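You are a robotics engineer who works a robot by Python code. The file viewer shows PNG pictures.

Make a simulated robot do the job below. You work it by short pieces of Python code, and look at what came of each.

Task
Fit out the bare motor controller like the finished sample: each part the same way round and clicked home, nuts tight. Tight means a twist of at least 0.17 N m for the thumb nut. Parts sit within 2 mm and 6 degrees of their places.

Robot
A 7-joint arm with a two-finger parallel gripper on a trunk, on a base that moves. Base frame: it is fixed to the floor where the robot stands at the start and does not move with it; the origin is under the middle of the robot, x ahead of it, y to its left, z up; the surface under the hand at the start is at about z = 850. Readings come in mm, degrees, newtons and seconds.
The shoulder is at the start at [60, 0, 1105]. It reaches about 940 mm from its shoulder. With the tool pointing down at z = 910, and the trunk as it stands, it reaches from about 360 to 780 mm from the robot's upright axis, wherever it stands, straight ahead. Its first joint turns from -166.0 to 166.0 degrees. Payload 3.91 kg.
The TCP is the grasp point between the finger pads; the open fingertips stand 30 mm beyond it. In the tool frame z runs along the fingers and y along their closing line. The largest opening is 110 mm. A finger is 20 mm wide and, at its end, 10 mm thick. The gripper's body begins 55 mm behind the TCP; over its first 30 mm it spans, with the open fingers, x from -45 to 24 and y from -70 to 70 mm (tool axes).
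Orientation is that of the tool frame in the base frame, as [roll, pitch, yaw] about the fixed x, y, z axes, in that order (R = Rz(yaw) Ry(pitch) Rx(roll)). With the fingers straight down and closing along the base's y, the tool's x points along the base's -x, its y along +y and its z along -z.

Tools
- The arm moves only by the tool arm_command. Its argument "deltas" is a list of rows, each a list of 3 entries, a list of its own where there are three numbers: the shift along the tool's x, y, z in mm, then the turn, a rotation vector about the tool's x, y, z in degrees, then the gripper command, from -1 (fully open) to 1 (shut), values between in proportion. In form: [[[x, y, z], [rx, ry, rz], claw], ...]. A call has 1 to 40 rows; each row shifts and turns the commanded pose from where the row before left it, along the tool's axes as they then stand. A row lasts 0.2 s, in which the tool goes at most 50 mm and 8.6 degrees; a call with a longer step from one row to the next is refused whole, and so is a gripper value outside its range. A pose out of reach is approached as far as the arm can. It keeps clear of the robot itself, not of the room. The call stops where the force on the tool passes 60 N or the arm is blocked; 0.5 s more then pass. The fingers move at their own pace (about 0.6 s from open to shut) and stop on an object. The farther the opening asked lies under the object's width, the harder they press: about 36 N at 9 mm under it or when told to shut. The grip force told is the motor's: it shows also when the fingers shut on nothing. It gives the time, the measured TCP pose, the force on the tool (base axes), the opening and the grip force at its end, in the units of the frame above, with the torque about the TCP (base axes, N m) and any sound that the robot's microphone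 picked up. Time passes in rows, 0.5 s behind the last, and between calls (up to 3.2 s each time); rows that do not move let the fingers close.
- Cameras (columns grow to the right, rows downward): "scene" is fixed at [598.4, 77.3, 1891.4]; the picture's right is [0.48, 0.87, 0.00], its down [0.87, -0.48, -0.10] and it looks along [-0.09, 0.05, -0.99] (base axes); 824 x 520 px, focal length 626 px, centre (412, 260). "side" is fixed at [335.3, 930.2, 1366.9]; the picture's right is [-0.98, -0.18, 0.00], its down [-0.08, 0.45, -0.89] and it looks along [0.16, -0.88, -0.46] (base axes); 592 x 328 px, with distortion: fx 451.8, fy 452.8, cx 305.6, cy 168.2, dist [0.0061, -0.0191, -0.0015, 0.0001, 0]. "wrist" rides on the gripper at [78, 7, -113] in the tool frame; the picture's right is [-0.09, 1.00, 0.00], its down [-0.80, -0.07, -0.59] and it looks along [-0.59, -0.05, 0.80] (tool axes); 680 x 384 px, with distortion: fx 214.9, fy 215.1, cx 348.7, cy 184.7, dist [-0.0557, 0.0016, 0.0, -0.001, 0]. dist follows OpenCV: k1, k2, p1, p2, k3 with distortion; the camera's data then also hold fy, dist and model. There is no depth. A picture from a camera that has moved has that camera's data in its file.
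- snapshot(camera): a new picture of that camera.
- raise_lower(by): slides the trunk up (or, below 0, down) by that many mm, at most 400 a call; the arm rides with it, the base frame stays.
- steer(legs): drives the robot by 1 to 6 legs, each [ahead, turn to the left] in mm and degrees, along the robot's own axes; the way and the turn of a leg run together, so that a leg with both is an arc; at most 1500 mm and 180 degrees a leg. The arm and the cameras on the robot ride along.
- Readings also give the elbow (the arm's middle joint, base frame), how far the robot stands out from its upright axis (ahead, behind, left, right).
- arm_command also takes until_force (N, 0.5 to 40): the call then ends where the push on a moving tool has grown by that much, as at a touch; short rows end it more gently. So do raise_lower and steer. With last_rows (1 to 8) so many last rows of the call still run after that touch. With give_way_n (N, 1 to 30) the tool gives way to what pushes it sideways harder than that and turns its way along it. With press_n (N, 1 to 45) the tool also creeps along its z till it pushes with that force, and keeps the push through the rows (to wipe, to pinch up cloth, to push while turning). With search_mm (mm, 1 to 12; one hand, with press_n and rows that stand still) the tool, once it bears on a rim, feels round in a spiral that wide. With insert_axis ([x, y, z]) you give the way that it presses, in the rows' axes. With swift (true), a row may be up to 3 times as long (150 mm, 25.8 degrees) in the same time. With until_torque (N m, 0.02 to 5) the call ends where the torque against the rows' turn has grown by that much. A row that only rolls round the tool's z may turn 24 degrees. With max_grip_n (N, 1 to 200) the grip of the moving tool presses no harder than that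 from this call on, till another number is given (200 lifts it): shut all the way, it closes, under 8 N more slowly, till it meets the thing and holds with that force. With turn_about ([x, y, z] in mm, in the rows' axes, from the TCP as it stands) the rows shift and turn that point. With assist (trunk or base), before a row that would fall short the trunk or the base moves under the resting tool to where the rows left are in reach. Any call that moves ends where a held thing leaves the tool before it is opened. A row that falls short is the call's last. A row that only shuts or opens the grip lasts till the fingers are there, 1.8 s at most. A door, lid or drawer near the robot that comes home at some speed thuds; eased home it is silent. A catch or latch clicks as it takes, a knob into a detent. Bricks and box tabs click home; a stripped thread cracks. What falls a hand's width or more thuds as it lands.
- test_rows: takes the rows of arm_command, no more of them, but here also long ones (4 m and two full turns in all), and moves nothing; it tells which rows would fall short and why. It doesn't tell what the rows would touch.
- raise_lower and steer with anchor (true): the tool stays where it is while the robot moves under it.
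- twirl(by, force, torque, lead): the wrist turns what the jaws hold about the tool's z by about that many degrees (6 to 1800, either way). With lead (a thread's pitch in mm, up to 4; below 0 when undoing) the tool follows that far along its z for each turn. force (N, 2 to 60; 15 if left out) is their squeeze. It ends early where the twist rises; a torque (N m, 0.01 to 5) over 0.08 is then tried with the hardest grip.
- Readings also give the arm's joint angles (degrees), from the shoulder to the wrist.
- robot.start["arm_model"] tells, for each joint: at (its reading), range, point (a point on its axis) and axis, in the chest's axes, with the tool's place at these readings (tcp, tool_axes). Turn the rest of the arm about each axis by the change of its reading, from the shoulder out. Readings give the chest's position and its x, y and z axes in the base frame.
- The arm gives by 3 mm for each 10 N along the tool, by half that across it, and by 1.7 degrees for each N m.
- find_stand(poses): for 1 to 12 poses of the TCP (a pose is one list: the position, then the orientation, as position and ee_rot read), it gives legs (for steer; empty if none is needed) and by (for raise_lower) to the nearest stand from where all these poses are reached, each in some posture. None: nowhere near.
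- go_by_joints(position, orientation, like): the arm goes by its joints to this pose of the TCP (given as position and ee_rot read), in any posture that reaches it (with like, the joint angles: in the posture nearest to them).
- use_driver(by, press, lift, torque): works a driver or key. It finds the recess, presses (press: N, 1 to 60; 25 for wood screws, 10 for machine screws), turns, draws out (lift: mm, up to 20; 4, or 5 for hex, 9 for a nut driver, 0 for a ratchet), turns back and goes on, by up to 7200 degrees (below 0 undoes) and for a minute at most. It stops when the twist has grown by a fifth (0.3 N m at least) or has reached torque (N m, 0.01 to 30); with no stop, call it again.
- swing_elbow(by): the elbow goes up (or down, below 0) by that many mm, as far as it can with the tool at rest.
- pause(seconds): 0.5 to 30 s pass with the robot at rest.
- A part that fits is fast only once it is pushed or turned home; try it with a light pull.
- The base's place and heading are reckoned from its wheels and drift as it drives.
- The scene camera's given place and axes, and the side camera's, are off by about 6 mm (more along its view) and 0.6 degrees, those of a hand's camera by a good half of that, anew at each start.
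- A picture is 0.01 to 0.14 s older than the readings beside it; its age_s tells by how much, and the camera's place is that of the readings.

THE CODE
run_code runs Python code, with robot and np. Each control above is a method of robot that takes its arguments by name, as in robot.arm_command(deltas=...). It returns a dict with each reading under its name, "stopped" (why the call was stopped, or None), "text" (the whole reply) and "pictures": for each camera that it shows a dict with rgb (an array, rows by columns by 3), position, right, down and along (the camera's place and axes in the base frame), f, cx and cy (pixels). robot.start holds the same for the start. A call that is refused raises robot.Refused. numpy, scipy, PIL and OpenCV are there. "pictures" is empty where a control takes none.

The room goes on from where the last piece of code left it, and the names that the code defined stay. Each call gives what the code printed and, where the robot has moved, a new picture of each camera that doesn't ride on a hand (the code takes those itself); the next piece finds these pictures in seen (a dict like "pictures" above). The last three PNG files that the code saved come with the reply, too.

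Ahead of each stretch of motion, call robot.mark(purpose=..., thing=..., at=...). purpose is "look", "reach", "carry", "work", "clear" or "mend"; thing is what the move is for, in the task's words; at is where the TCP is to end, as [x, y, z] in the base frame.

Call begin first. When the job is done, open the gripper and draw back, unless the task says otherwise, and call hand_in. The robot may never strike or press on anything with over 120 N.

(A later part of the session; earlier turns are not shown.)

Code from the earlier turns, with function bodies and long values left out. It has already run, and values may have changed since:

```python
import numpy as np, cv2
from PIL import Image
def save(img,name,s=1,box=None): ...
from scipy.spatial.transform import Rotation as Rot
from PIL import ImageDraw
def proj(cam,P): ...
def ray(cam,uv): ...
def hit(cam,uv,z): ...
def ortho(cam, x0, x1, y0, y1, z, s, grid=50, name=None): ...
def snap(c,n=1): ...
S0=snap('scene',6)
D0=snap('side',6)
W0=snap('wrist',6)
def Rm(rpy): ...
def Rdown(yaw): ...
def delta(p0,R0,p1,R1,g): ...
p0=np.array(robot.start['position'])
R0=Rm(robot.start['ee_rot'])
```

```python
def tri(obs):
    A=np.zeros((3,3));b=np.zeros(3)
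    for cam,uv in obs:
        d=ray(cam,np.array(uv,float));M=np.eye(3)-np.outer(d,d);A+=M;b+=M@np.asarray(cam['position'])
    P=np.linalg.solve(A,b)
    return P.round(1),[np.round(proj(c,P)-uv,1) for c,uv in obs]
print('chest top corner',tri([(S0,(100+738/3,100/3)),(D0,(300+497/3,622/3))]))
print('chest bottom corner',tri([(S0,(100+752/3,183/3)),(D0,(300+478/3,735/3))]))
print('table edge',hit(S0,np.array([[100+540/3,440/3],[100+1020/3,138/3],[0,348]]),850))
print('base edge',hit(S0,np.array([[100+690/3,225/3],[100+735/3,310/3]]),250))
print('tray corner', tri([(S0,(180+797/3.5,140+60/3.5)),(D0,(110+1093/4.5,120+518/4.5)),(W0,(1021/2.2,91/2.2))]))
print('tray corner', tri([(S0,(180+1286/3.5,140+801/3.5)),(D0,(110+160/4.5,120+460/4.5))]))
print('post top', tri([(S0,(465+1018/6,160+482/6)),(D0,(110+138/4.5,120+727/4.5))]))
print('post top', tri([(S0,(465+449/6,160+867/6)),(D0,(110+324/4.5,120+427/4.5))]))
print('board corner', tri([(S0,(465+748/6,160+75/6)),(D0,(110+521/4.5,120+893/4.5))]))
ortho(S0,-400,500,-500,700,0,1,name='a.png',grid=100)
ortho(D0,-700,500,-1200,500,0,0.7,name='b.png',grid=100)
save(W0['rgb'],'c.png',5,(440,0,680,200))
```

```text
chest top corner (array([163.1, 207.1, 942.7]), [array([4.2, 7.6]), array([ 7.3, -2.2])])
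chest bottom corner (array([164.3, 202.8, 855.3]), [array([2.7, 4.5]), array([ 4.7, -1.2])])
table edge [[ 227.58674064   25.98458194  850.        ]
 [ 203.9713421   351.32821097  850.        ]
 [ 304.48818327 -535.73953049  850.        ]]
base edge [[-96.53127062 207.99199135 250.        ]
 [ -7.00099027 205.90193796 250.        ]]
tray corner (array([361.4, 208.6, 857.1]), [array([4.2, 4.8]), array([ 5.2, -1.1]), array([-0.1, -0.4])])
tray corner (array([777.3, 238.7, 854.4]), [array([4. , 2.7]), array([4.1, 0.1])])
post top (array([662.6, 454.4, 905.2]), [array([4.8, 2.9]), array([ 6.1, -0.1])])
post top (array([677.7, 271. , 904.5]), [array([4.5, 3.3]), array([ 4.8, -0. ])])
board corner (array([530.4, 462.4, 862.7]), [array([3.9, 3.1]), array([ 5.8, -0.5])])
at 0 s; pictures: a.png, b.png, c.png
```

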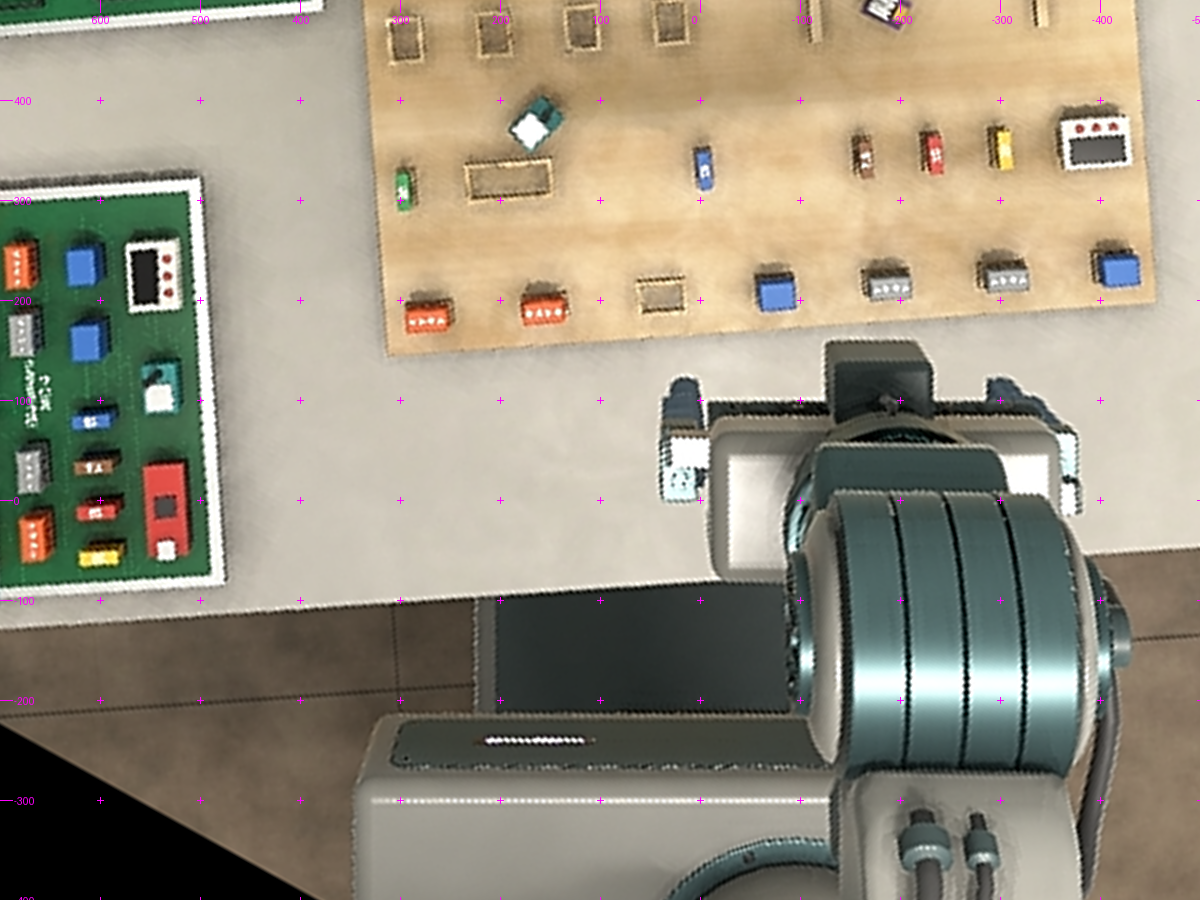

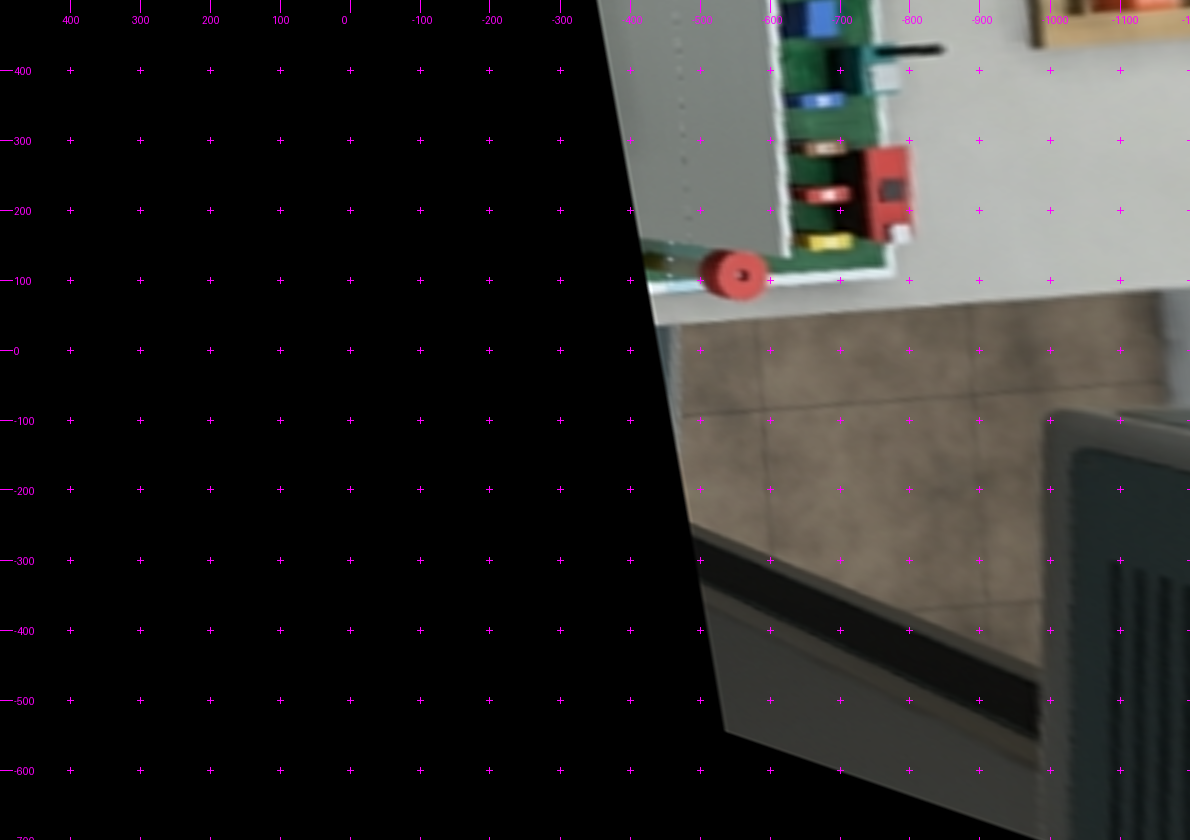

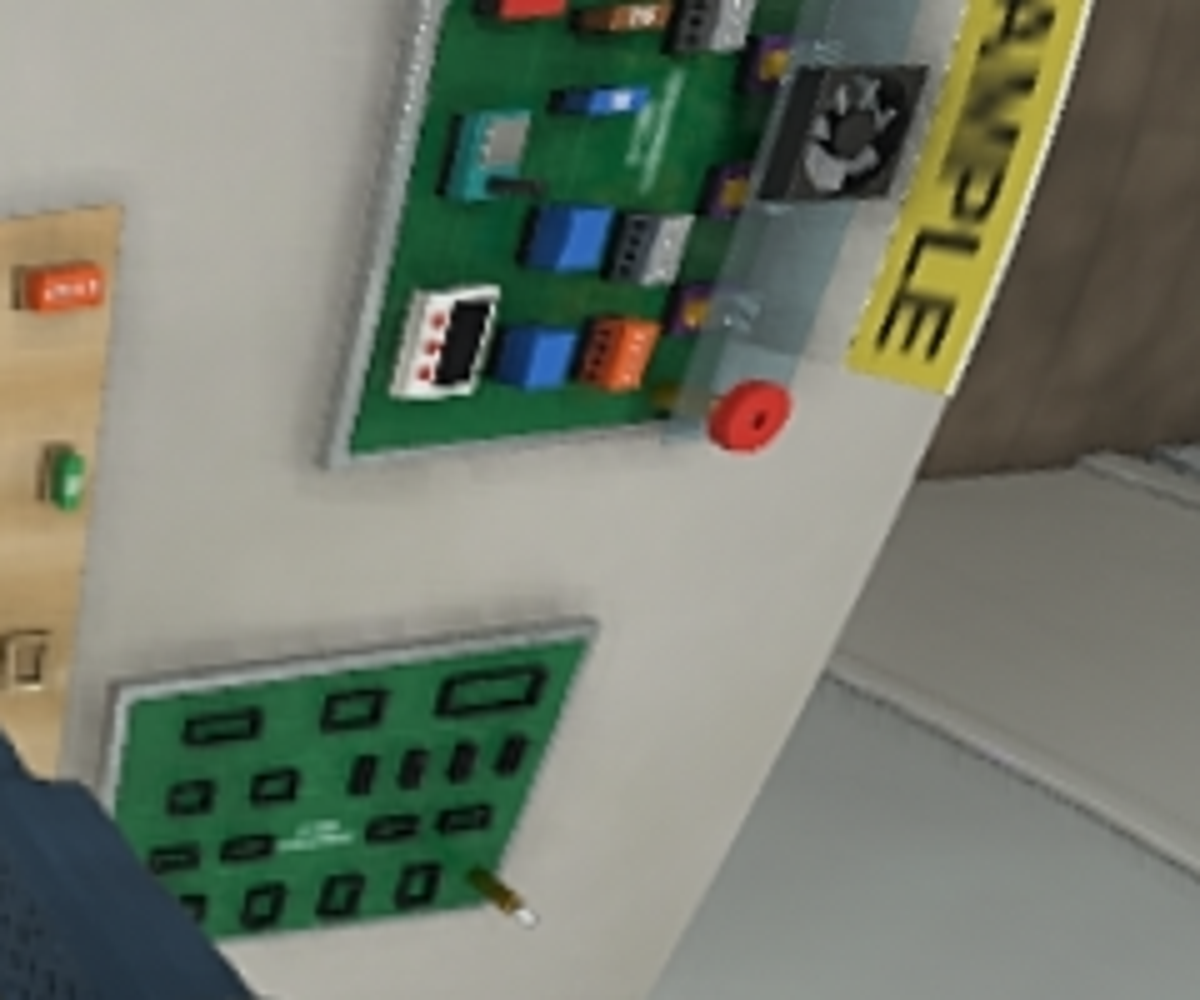

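```python
def tiles(cam,pts,r,s,cols=4,interp=Image.BICUBIC):
    n=len(pts); rows=(n+cols-1)//cols; W=int(2*r*s)
    out=Image.new('RGB',(cols*W,rows*W))
    im=Image.fromarray(cam['rgb'])
    for i,(u,v) in enumerate(pts):
        u=int(round(u));v=int(round(v))
        out.paste(im.crop((u-r,v-r,u+r,v+r)).resize((W,W),interp),((i%cols)*W,(i//cols)*W))
    return out
tiles(S0,[(402,174),(370,194),(275,255),(242,276),(478,55),(490,72),(514,108),(525,126),(306,235),(210,296),(494,116),(508,135)],13,12).save('a.png')
save(W0['rgb'],'b.png',6,(230,30,480,140))
save(W0['rgb'],'c.png',4.5,(170,120,520,270))
```

```text
at 0 s; pictures: a.png, b.png, c.png
```

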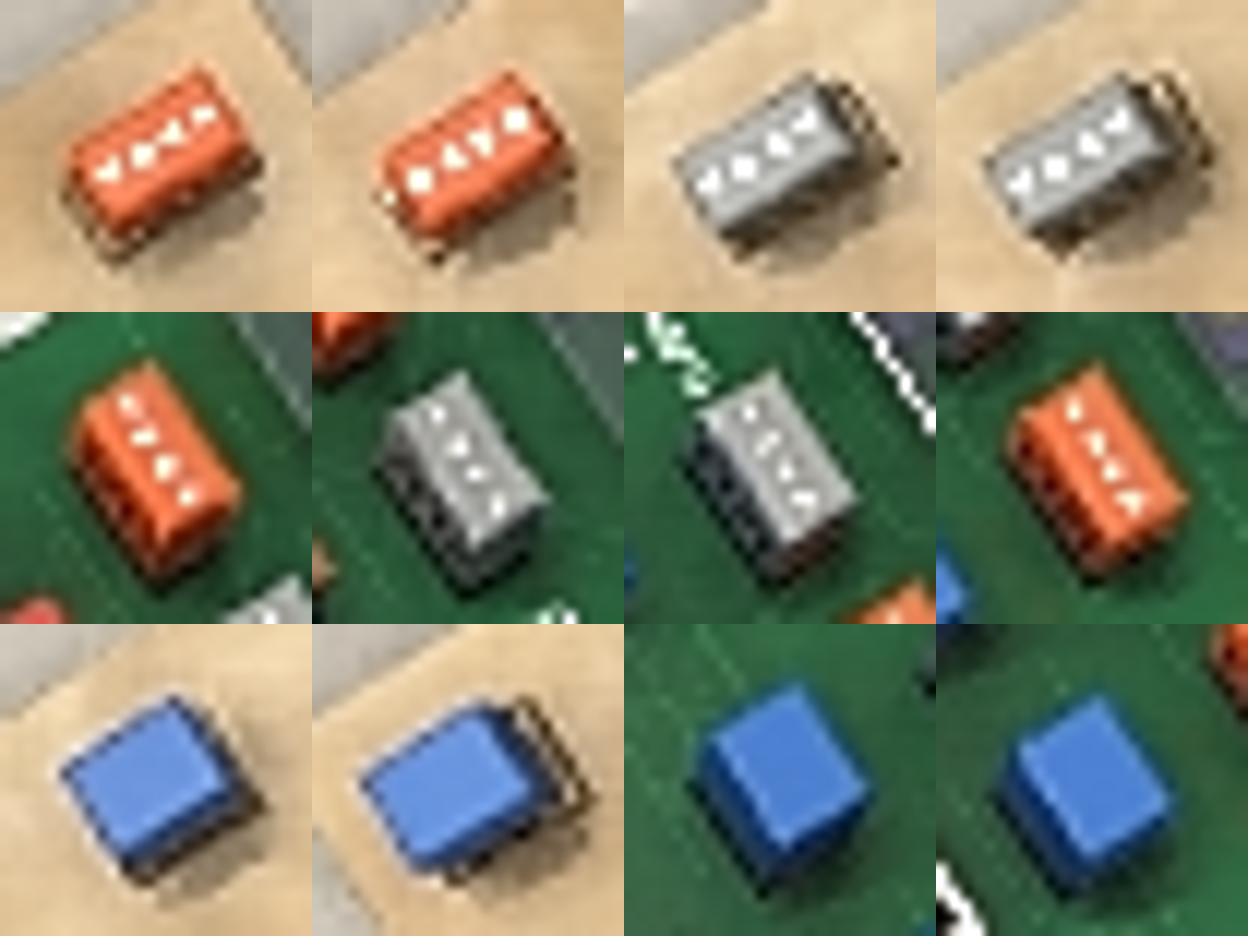

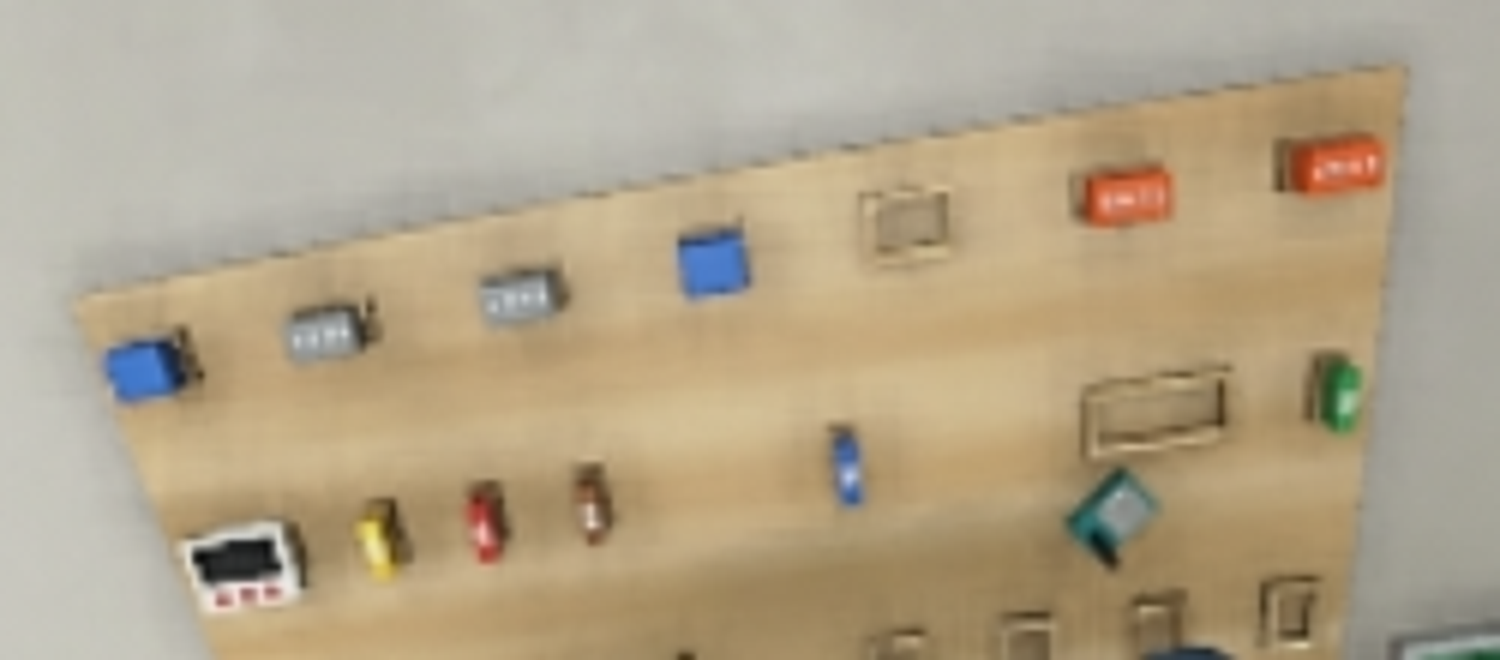

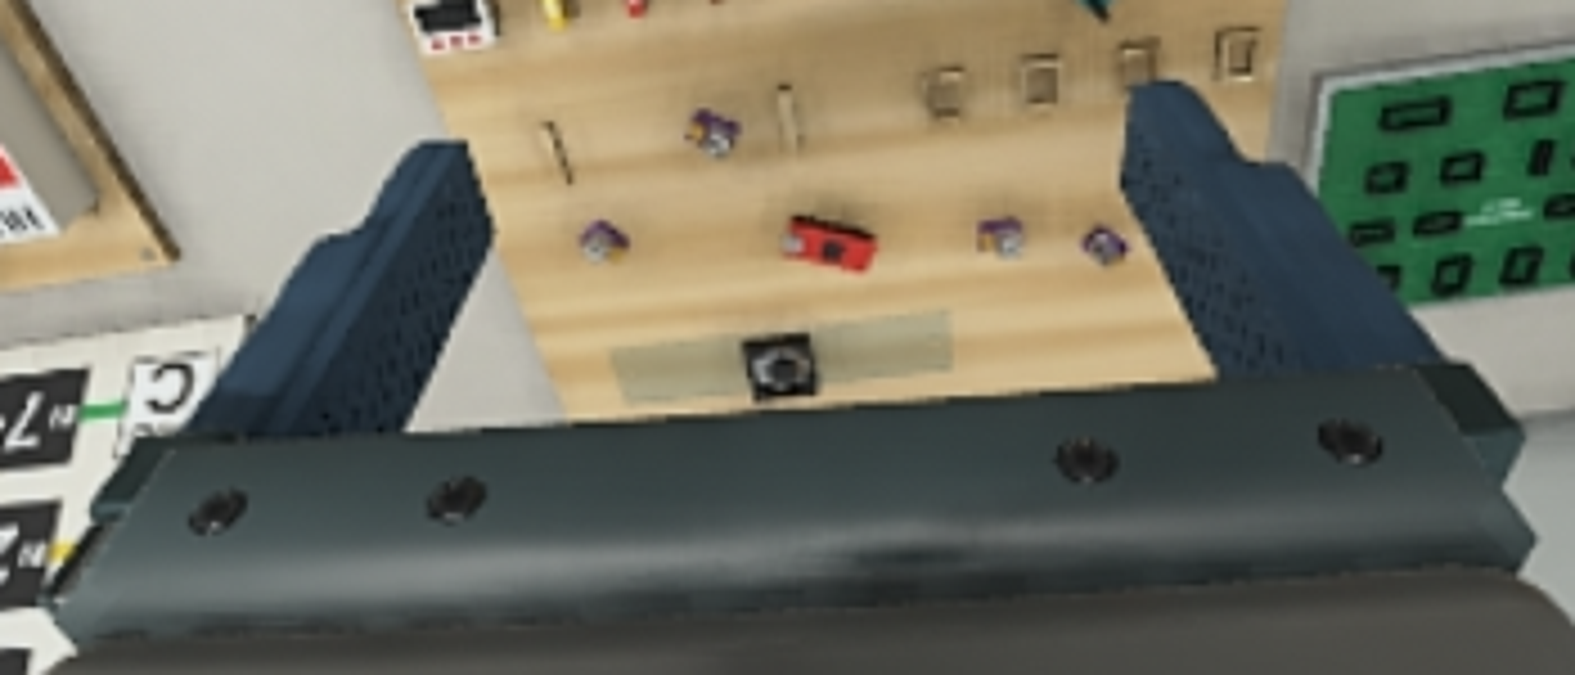

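```python
class St: pass
st=St(); st.p=np.array([411.6,-0.1,1185.3]); st.yaw=180.; st.w=110.; st.log=[]
def gcmd(w): return float(np.clip(1-2*w/110.,-1,1))
def rounded(pts,rad):
    pts=[np.array(p,float) for p in pts]; out=[pts[0]]
    for i in range(1,len(pts)-1):
        a,b,c=pts[i-1],pts[i],pts[i+1]; r=rad[i-1] if hasattr(rad,'__len__') else rad
        la,lc=np.linalg.norm(a-b),np.linalg.norm(c-b)
        ra=min(r,la*(0.5 if i>1 else .6)); rc=min(r*2.5,lc*(0.5 if i<len(pts)-2 else .6))
        if i==len(pts)-2 and i>1: ra=min(r*2.5,la*.5); rc=min(r,lc*.6)
        p=b+(a-b)/la*ra; q=b+(c-b)/lc*rc
        for t in np.linspace(0,1,20): out.append((1-t)**2*p+2*t*(1-t)*b+t*t*q)
    out.append(pts[-1]); out=np.array(out)
    s=np.r_[0,np.cumsum(np.linalg.norm(np.diff(out,axis=0),axis=1))]
    S=np.linspace(0,max(s[-1],1e-6),800)
    return np.stack([np.interp(S,s,out[:,k]) for k in range(3)],1),S
def plan(pts,yaw=None,w=None,rad=30,v=46,om=8.3,m0=0,m1=0,wspan=(0.15,0.6),v0=14,v1=8,acc=14):
    yaw=st.yaw if yaw is None else yaw; w=st.w if w is None else w
    P,S=rounded([st.p]+list(pts),rad); L=S[-1]
    f=np.clip((S-m0)/max(L-m0-m1,1e-6),0,1); Y=st.yaw+(yaw-st.yaw)*f
    sp=np.minimum(v,np.minimum(np.sqrt(v0**2+2*acc*S),np.sqrt(v1**2+2*acc*0.7*(L-S))))
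    dt=np.maximum(np.diff(S)/sp[1:],np.abs(np.diff(Y))/om)+1e-9; T=np.r_[0,np.cumsum(dt)]
    n=max(1,int(np.ceil(T[-1]))); tt=np.linspace(0,T[-1],n+1)[1:]
    out=[]
    for t in tt:
        s=np.interp(t,T,S); k=np.clip((s/L-wspan[0])/(wspan[1]-wspan[0]),0,1)
        out.append((np.array([np.interp(t,T,P[:,j]) for j in range(3)]),float(np.interp(t,T,Y)),st.w+(w-st.w)*k))
    return out
def rows_of(seq):
    p,y=st.p,st.yaw; rows=[]
    for q,yy,w in seq:
        rows.append(delta(p,Rdown(y),q,Rdown(yy),gcmd(w))); p,y=q,yy
    return rows
def brief(r):
    return 't=%.1f pos=%s rot=%s F=%s M=%s w=%.1f gf=%.1f stopped=%s'%(r['clock'],r['position'],r['ee_rot'],r['force'],r['moment'],r['gripper_width'],r['finger_force'],r['stopped'])
def run(seq,full=False,**kw):
    r=robot.arm_command(deltas=rows_of(seq),**kw)
    st.p,st.yaw,st.w=np.array(seq[-1][0],float),seq[-1][1],seq[-1][2]; st.r=r
    st.log.append((st.p.copy(),st.yaw,{k:v for k,v in r.items() if k!='pictures'}))
    if full: print(r['text'])
    else:
        print(brief(r))
        known=('clock','position','ee_rot','force:','moment','gripper_width','finger_force','joint angles','elbow','trunk travel','robot x','stands out','chest')
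        for l in r['text'].split('\n'):
            if l and not l.startswith(known): print('   >',l)
    return r
def go(pts,yaw=None,w=None,full=False,kw={},**k): return run(plan(pts,yaw,w,**k),full=full,**kw)
V={}
def look(name,n=8):
    p=snap('wrist',n); p['tcp']=np.array(st.r['position']); p['rot']=np.array(st.r['ee_rot']); p['cmd']=(st.p.copy(),st.yaw); p['gw']=st.r['gripper_width']; V[name]=p; return p
W0['tcp']=np.array(robot.start['position']);W0['rot']=np.array(robot.start['ee_rot']);W0['cmd']=(st.p.copy(),180.);W0['gw']=109.8;V['start']=W0
print('sign',tri([(S0,(405+990/6,548/6)),(D0,(110+870/4.5,120+730/4.5))]),'nut',tri([(S0,(405+902/6,712/6)),(D0,(110+826/4.5,120+773/4.5))]),'ant',tri([(S0,(405+393/6,680/6)),(D0,(110+1084/4.5,120+600/4.5))]))
seq=plan([[345,350,1040],[325,405,955]],273.8,rad=60,m1=30)
print(len(seq),robot.test_rows(deltas=rows_of(seq))['text'])
robot.mark(purpose='look',thing='finished sample',at=[325,405,955])
run(seq,full=True)
c=look('sample'); print({k:v for k,v in c.items() if k not in('rgb','r')})
save(c['rgb'],'a.png',2.2)
```

```text
sign (array([412.7, 466. , 953.9]), [array([3.7, 3.9]), array([ 6.2, -0.8])]) nut (array([431.6, 440.3, 910.9]), [array([3.7, 3.8]), array([ 5.9, -0.7])]) ant (array([357.4, 326.4, 903.6]), [array([3.8, 4.7]), array([ 5.9, -1. ])])
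14 every row is in reach
clock: 3.5
position: [325.0, 405.5, 953.4]
ee_rot: [-179.9, -0.4, -86.2]
force: [-0.1, 0.6, -0.6]
moment: [0.01, -0.02, -0.03]
gripper_width: 109.8
finger_force: 0.1
joint angles: [-33.3, 35.9, 30.6, 108.7, -26.3, 42.8, -14.9]
elbow: [262.4, 154.4, 1395.2]
joints allow a turn about the tool's z of: [260.0, -190.0]
trunk travel left (down, up): [-550.0, 60.0]
robot x, y, heading: [-2.5, 1.6, -0.3]
stands out: [396.0, 250.0, 459.0, 258.0]
chest position: [0.4, 0.9, 1105.1]
chest axes: [[1.0, 0.0, 0.0], [0.0, 1.0, -0.0002], [0.0, 0.0002, 1.0]]
{'position': array([ 322.9,  325.5, 1067.5]), 'right': array([-0.9997,  0.022 , -0.002 ]), 'down': array([0.0166, 0.8077, 0.5893]), 'along': array([ 0.0146,  0.5892, -0.8079]), 'f': 214.9, 'cx': 348.7, 'cy': 184.7, 'fy': 215.1, 'dist': array([-0.0557,  0.0016,  0.    , -0.001 ,  0.    ]), 'model': 'radial', 'age_s': 0.03, 'std': 5.571813583374023, 'tcp': array([325. , 405.5, 953.4]), 'rot': array([-179.9,   -0.4,  -86.2]), 'cmd': (array([325., 405., 955.]), 273.8), 'gw': 109.8}
at 4 s; pictures: scene, side, a.png
```

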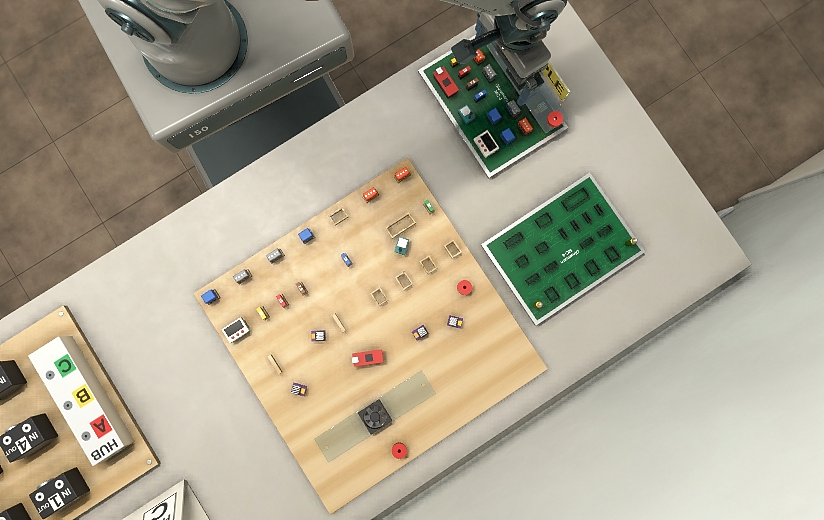

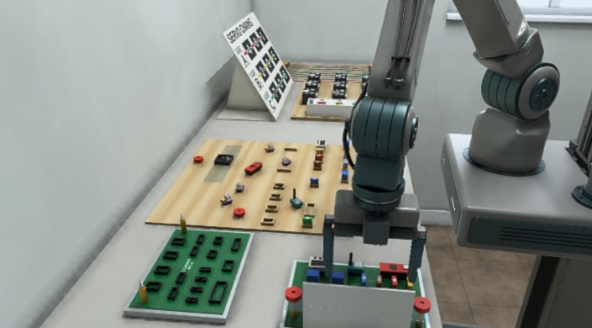

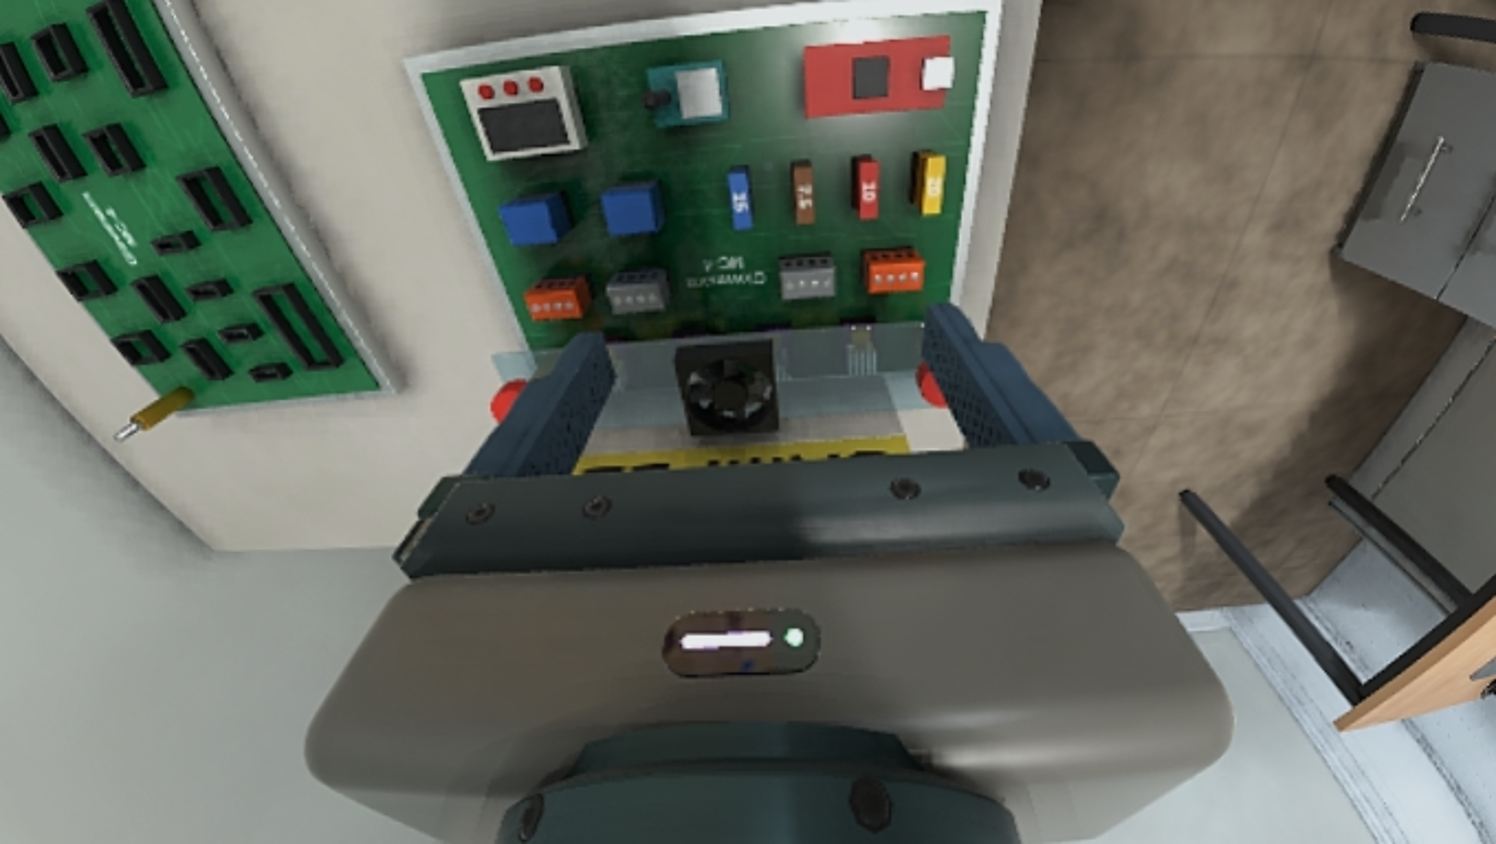

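```python
c=look('sample',24)
save(c['rgb'],'a.png',5.5,(180,0,460,200))
save(c['rgb'],'b.png',6,(0,0,200,210))
S1=snap('scene',6); D1=snap('side',6)
save(D1['rgb'],'c.png',7,(270,170,450,328))
print(robot.pause(seconds=0.5)['text']) if False else None
```

```text
at 4 s; pictures: a.png, b.png, c.png
```

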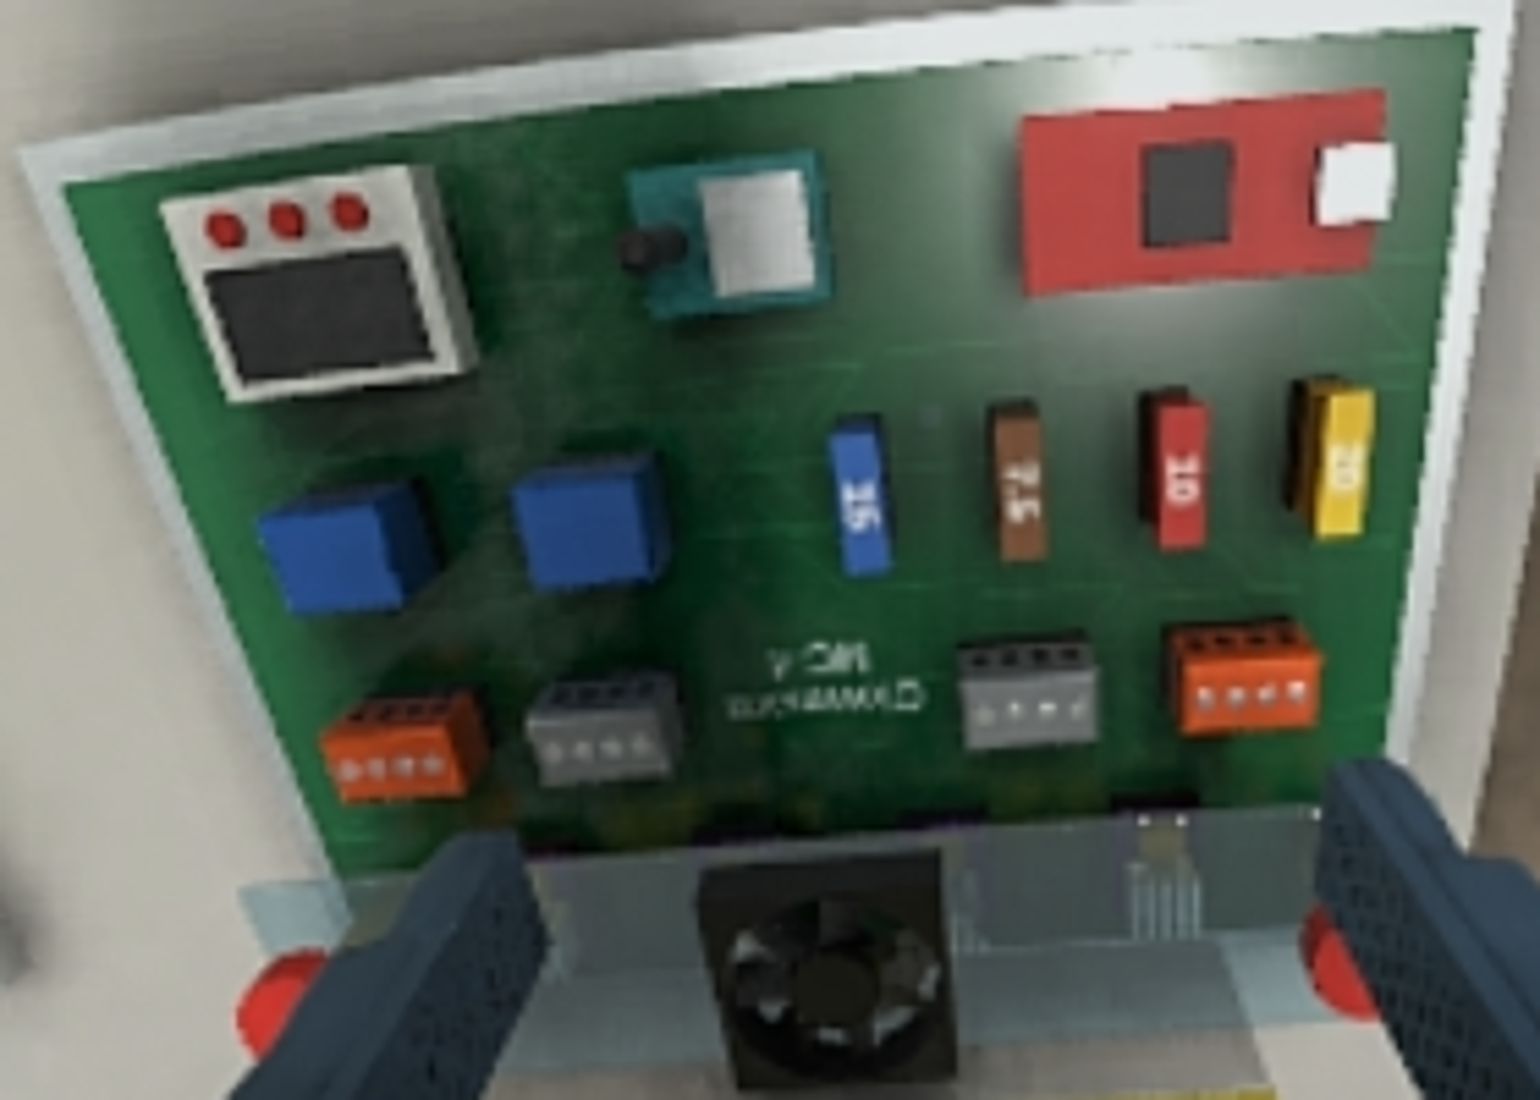

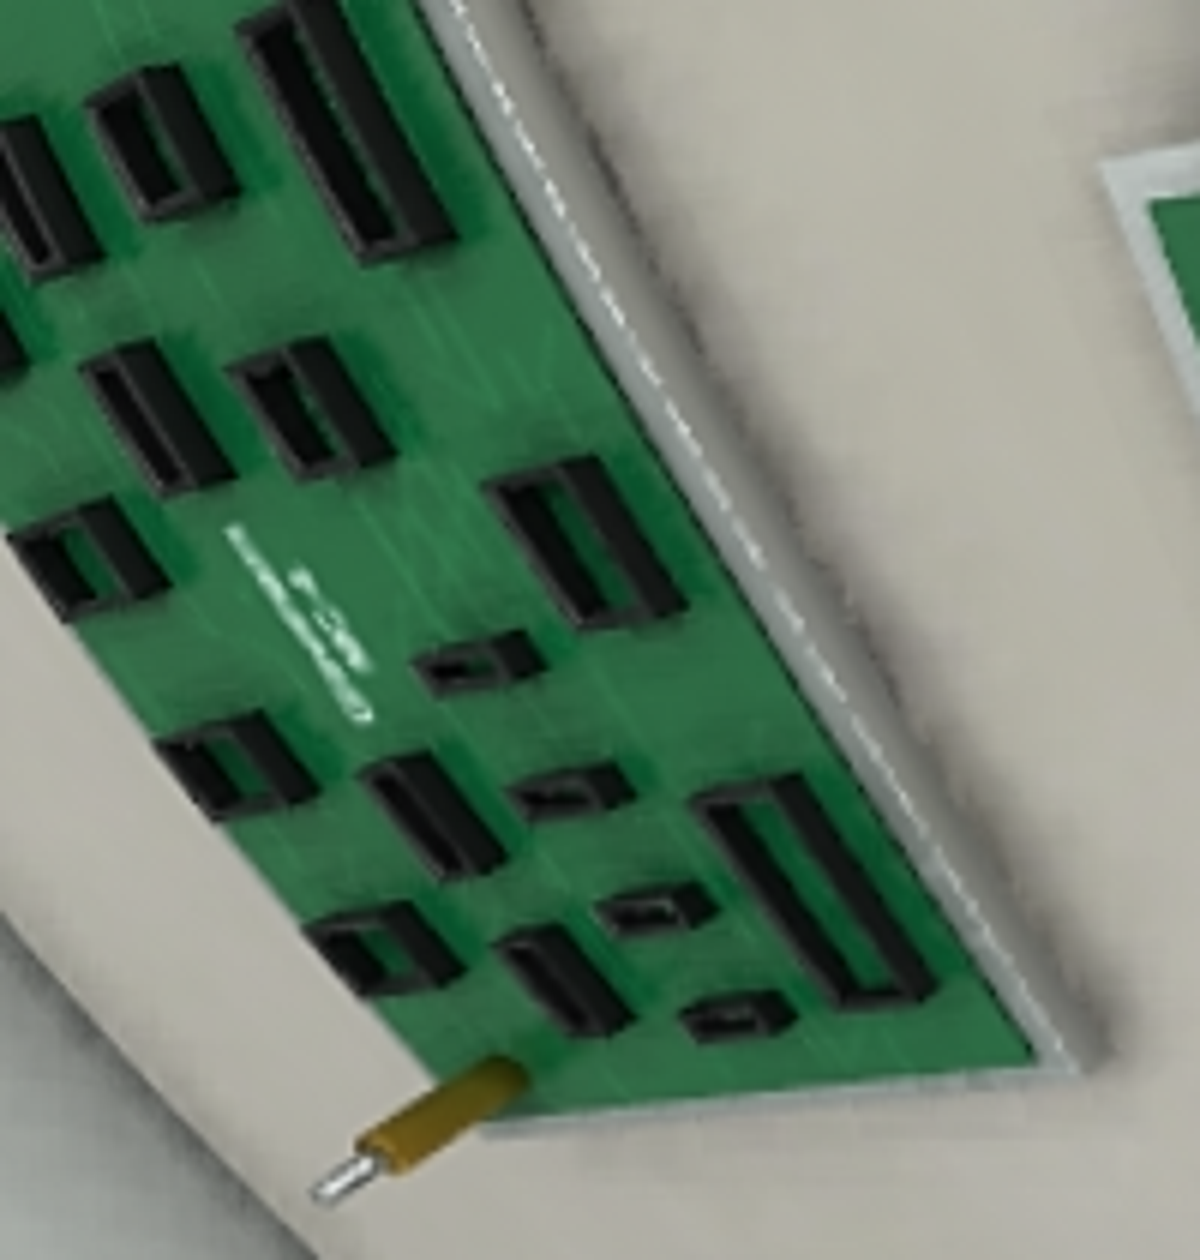

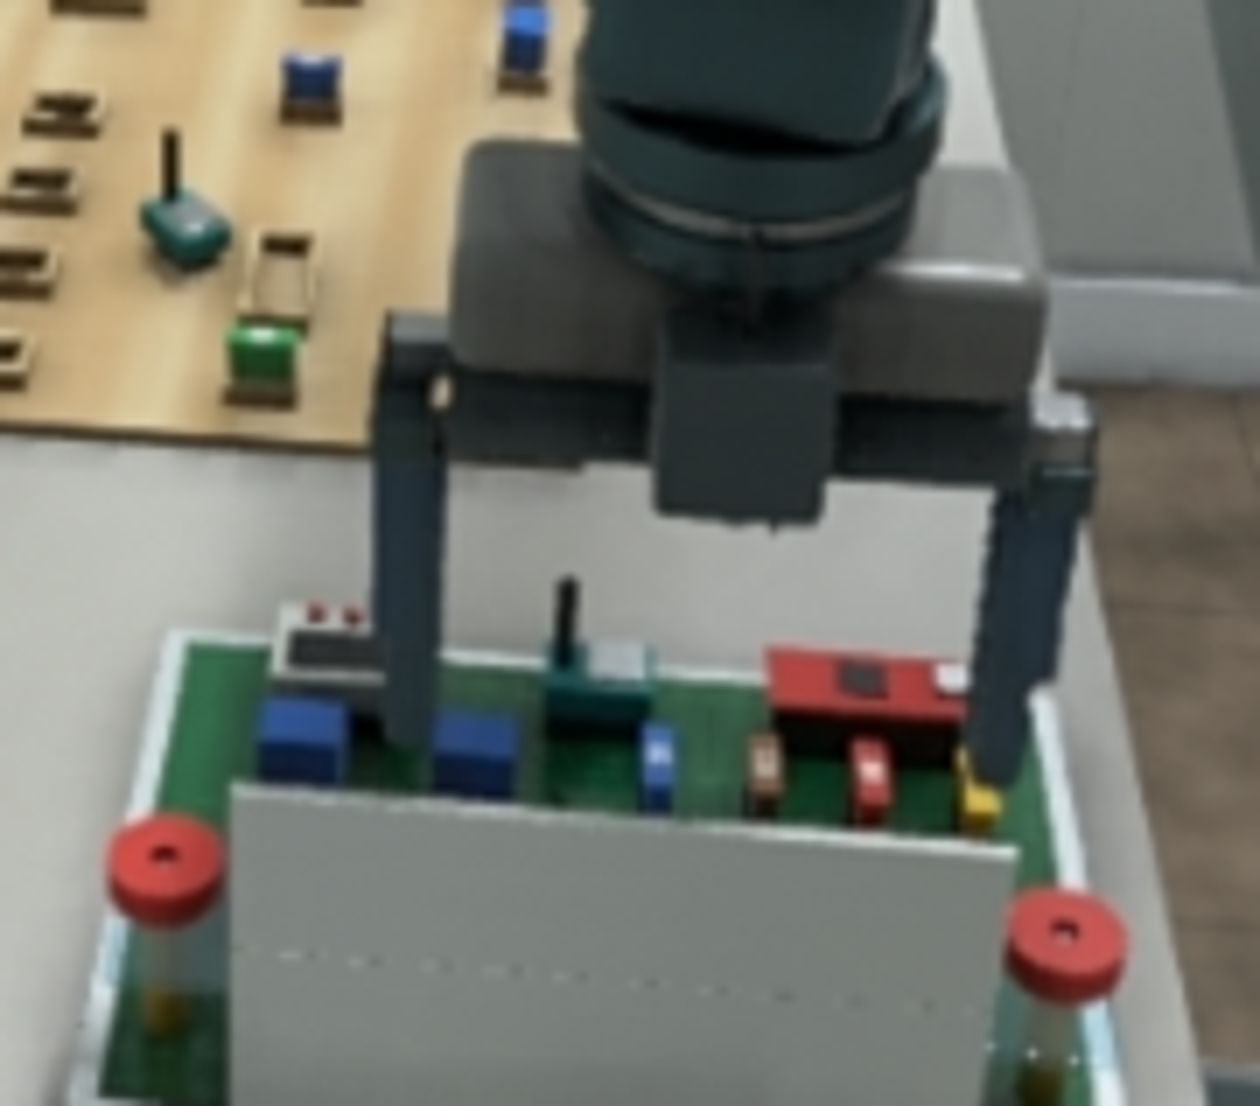

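```python
def camR(c): return np.stack([c['right'],c['down'],c['along']],1)
for k,c in V.items():
    R=Rm(c['rot']); print(k,(R.T@(c['position']-c['tcp'])).round(2),(R.T@camR(c)).T.round(4).tolist())
def zoom(cam,box,s,name=None,step=10,marks=None,gamma=1.0):
    x0,y0,x1,y1=box
    img=cam['rgb'] if gamma==1 else (255*(cam['rgb']/255.)**gamma).astype(np.uint8)
    W,H=int((x1-x0)*s),int((y1-y0)*s)
    M=np.array([[1/s,0,x0],[0,1/s,y0]])   # out pixel (i,j) shows source (x0+i/s,y0+j/s), pixel centres at integers
    im=Image.fromarray(cv2.warpAffine(img,M,(W,H),flags=cv2.INTER_CUBIC|cv2.WARP_INVERSE_MAP)); d=ImageDraw.Draw(im)
    if step:
        for u in range(int(np.ceil(x0/step))*step,int(x1),step): d.line([((u-x0)*s,0),((u-x0)*s,6)],fill=(255,0,255)); d.text(((u-x0)*s-8,7),str(u),fill=(255,0,255))
        for v in range(int(np.ceil(y0/step))*step,int(y1),step): d.line([(0,(v-y0)*s),(6,(v-y0)*s)],fill=(255,0,255)); d.text((8,(v-y0)*s-5),str(v),fill=(255,0,255))
    if marks is not None:
        for m in marks:
            m=np.atleast_2d(m); q=[((u-x0)*s,(v-y0)*s) for u,v in m]
            if len(q)==1: a,b=q[0]; d.line([(a-4,b),(a+4,b)],fill=(0,255,255)); d.line([(a,b-4),(a,b+4)],fill=(0,255,255))
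            else: d.line(q,fill=(0,255,255))
    if name: im.save(name)
    return im
zoom(S1,(470,165,660,335),7,'a.png')
zoom(W0,(440,0,620,200),6,'b.png')
zoom(D0,(115,205,445,328),4.6,'c.png')
```

```text
start [  78.9    6.3 -113.8] [[-0.0884, 0.9961, -0.0009], [-0.8014, -0.0717, -0.5939], [-0.5916, -0.0517, 0.8046]]
sample [  80.48    7.2  -113.55] [[-0.0882, 0.996, -0.0004], [-0.8007, -0.0711, -0.5948], [-0.5926, -0.0522, 0.8039]]
at 4 s; pictures: a.png, b.png, c.png
```

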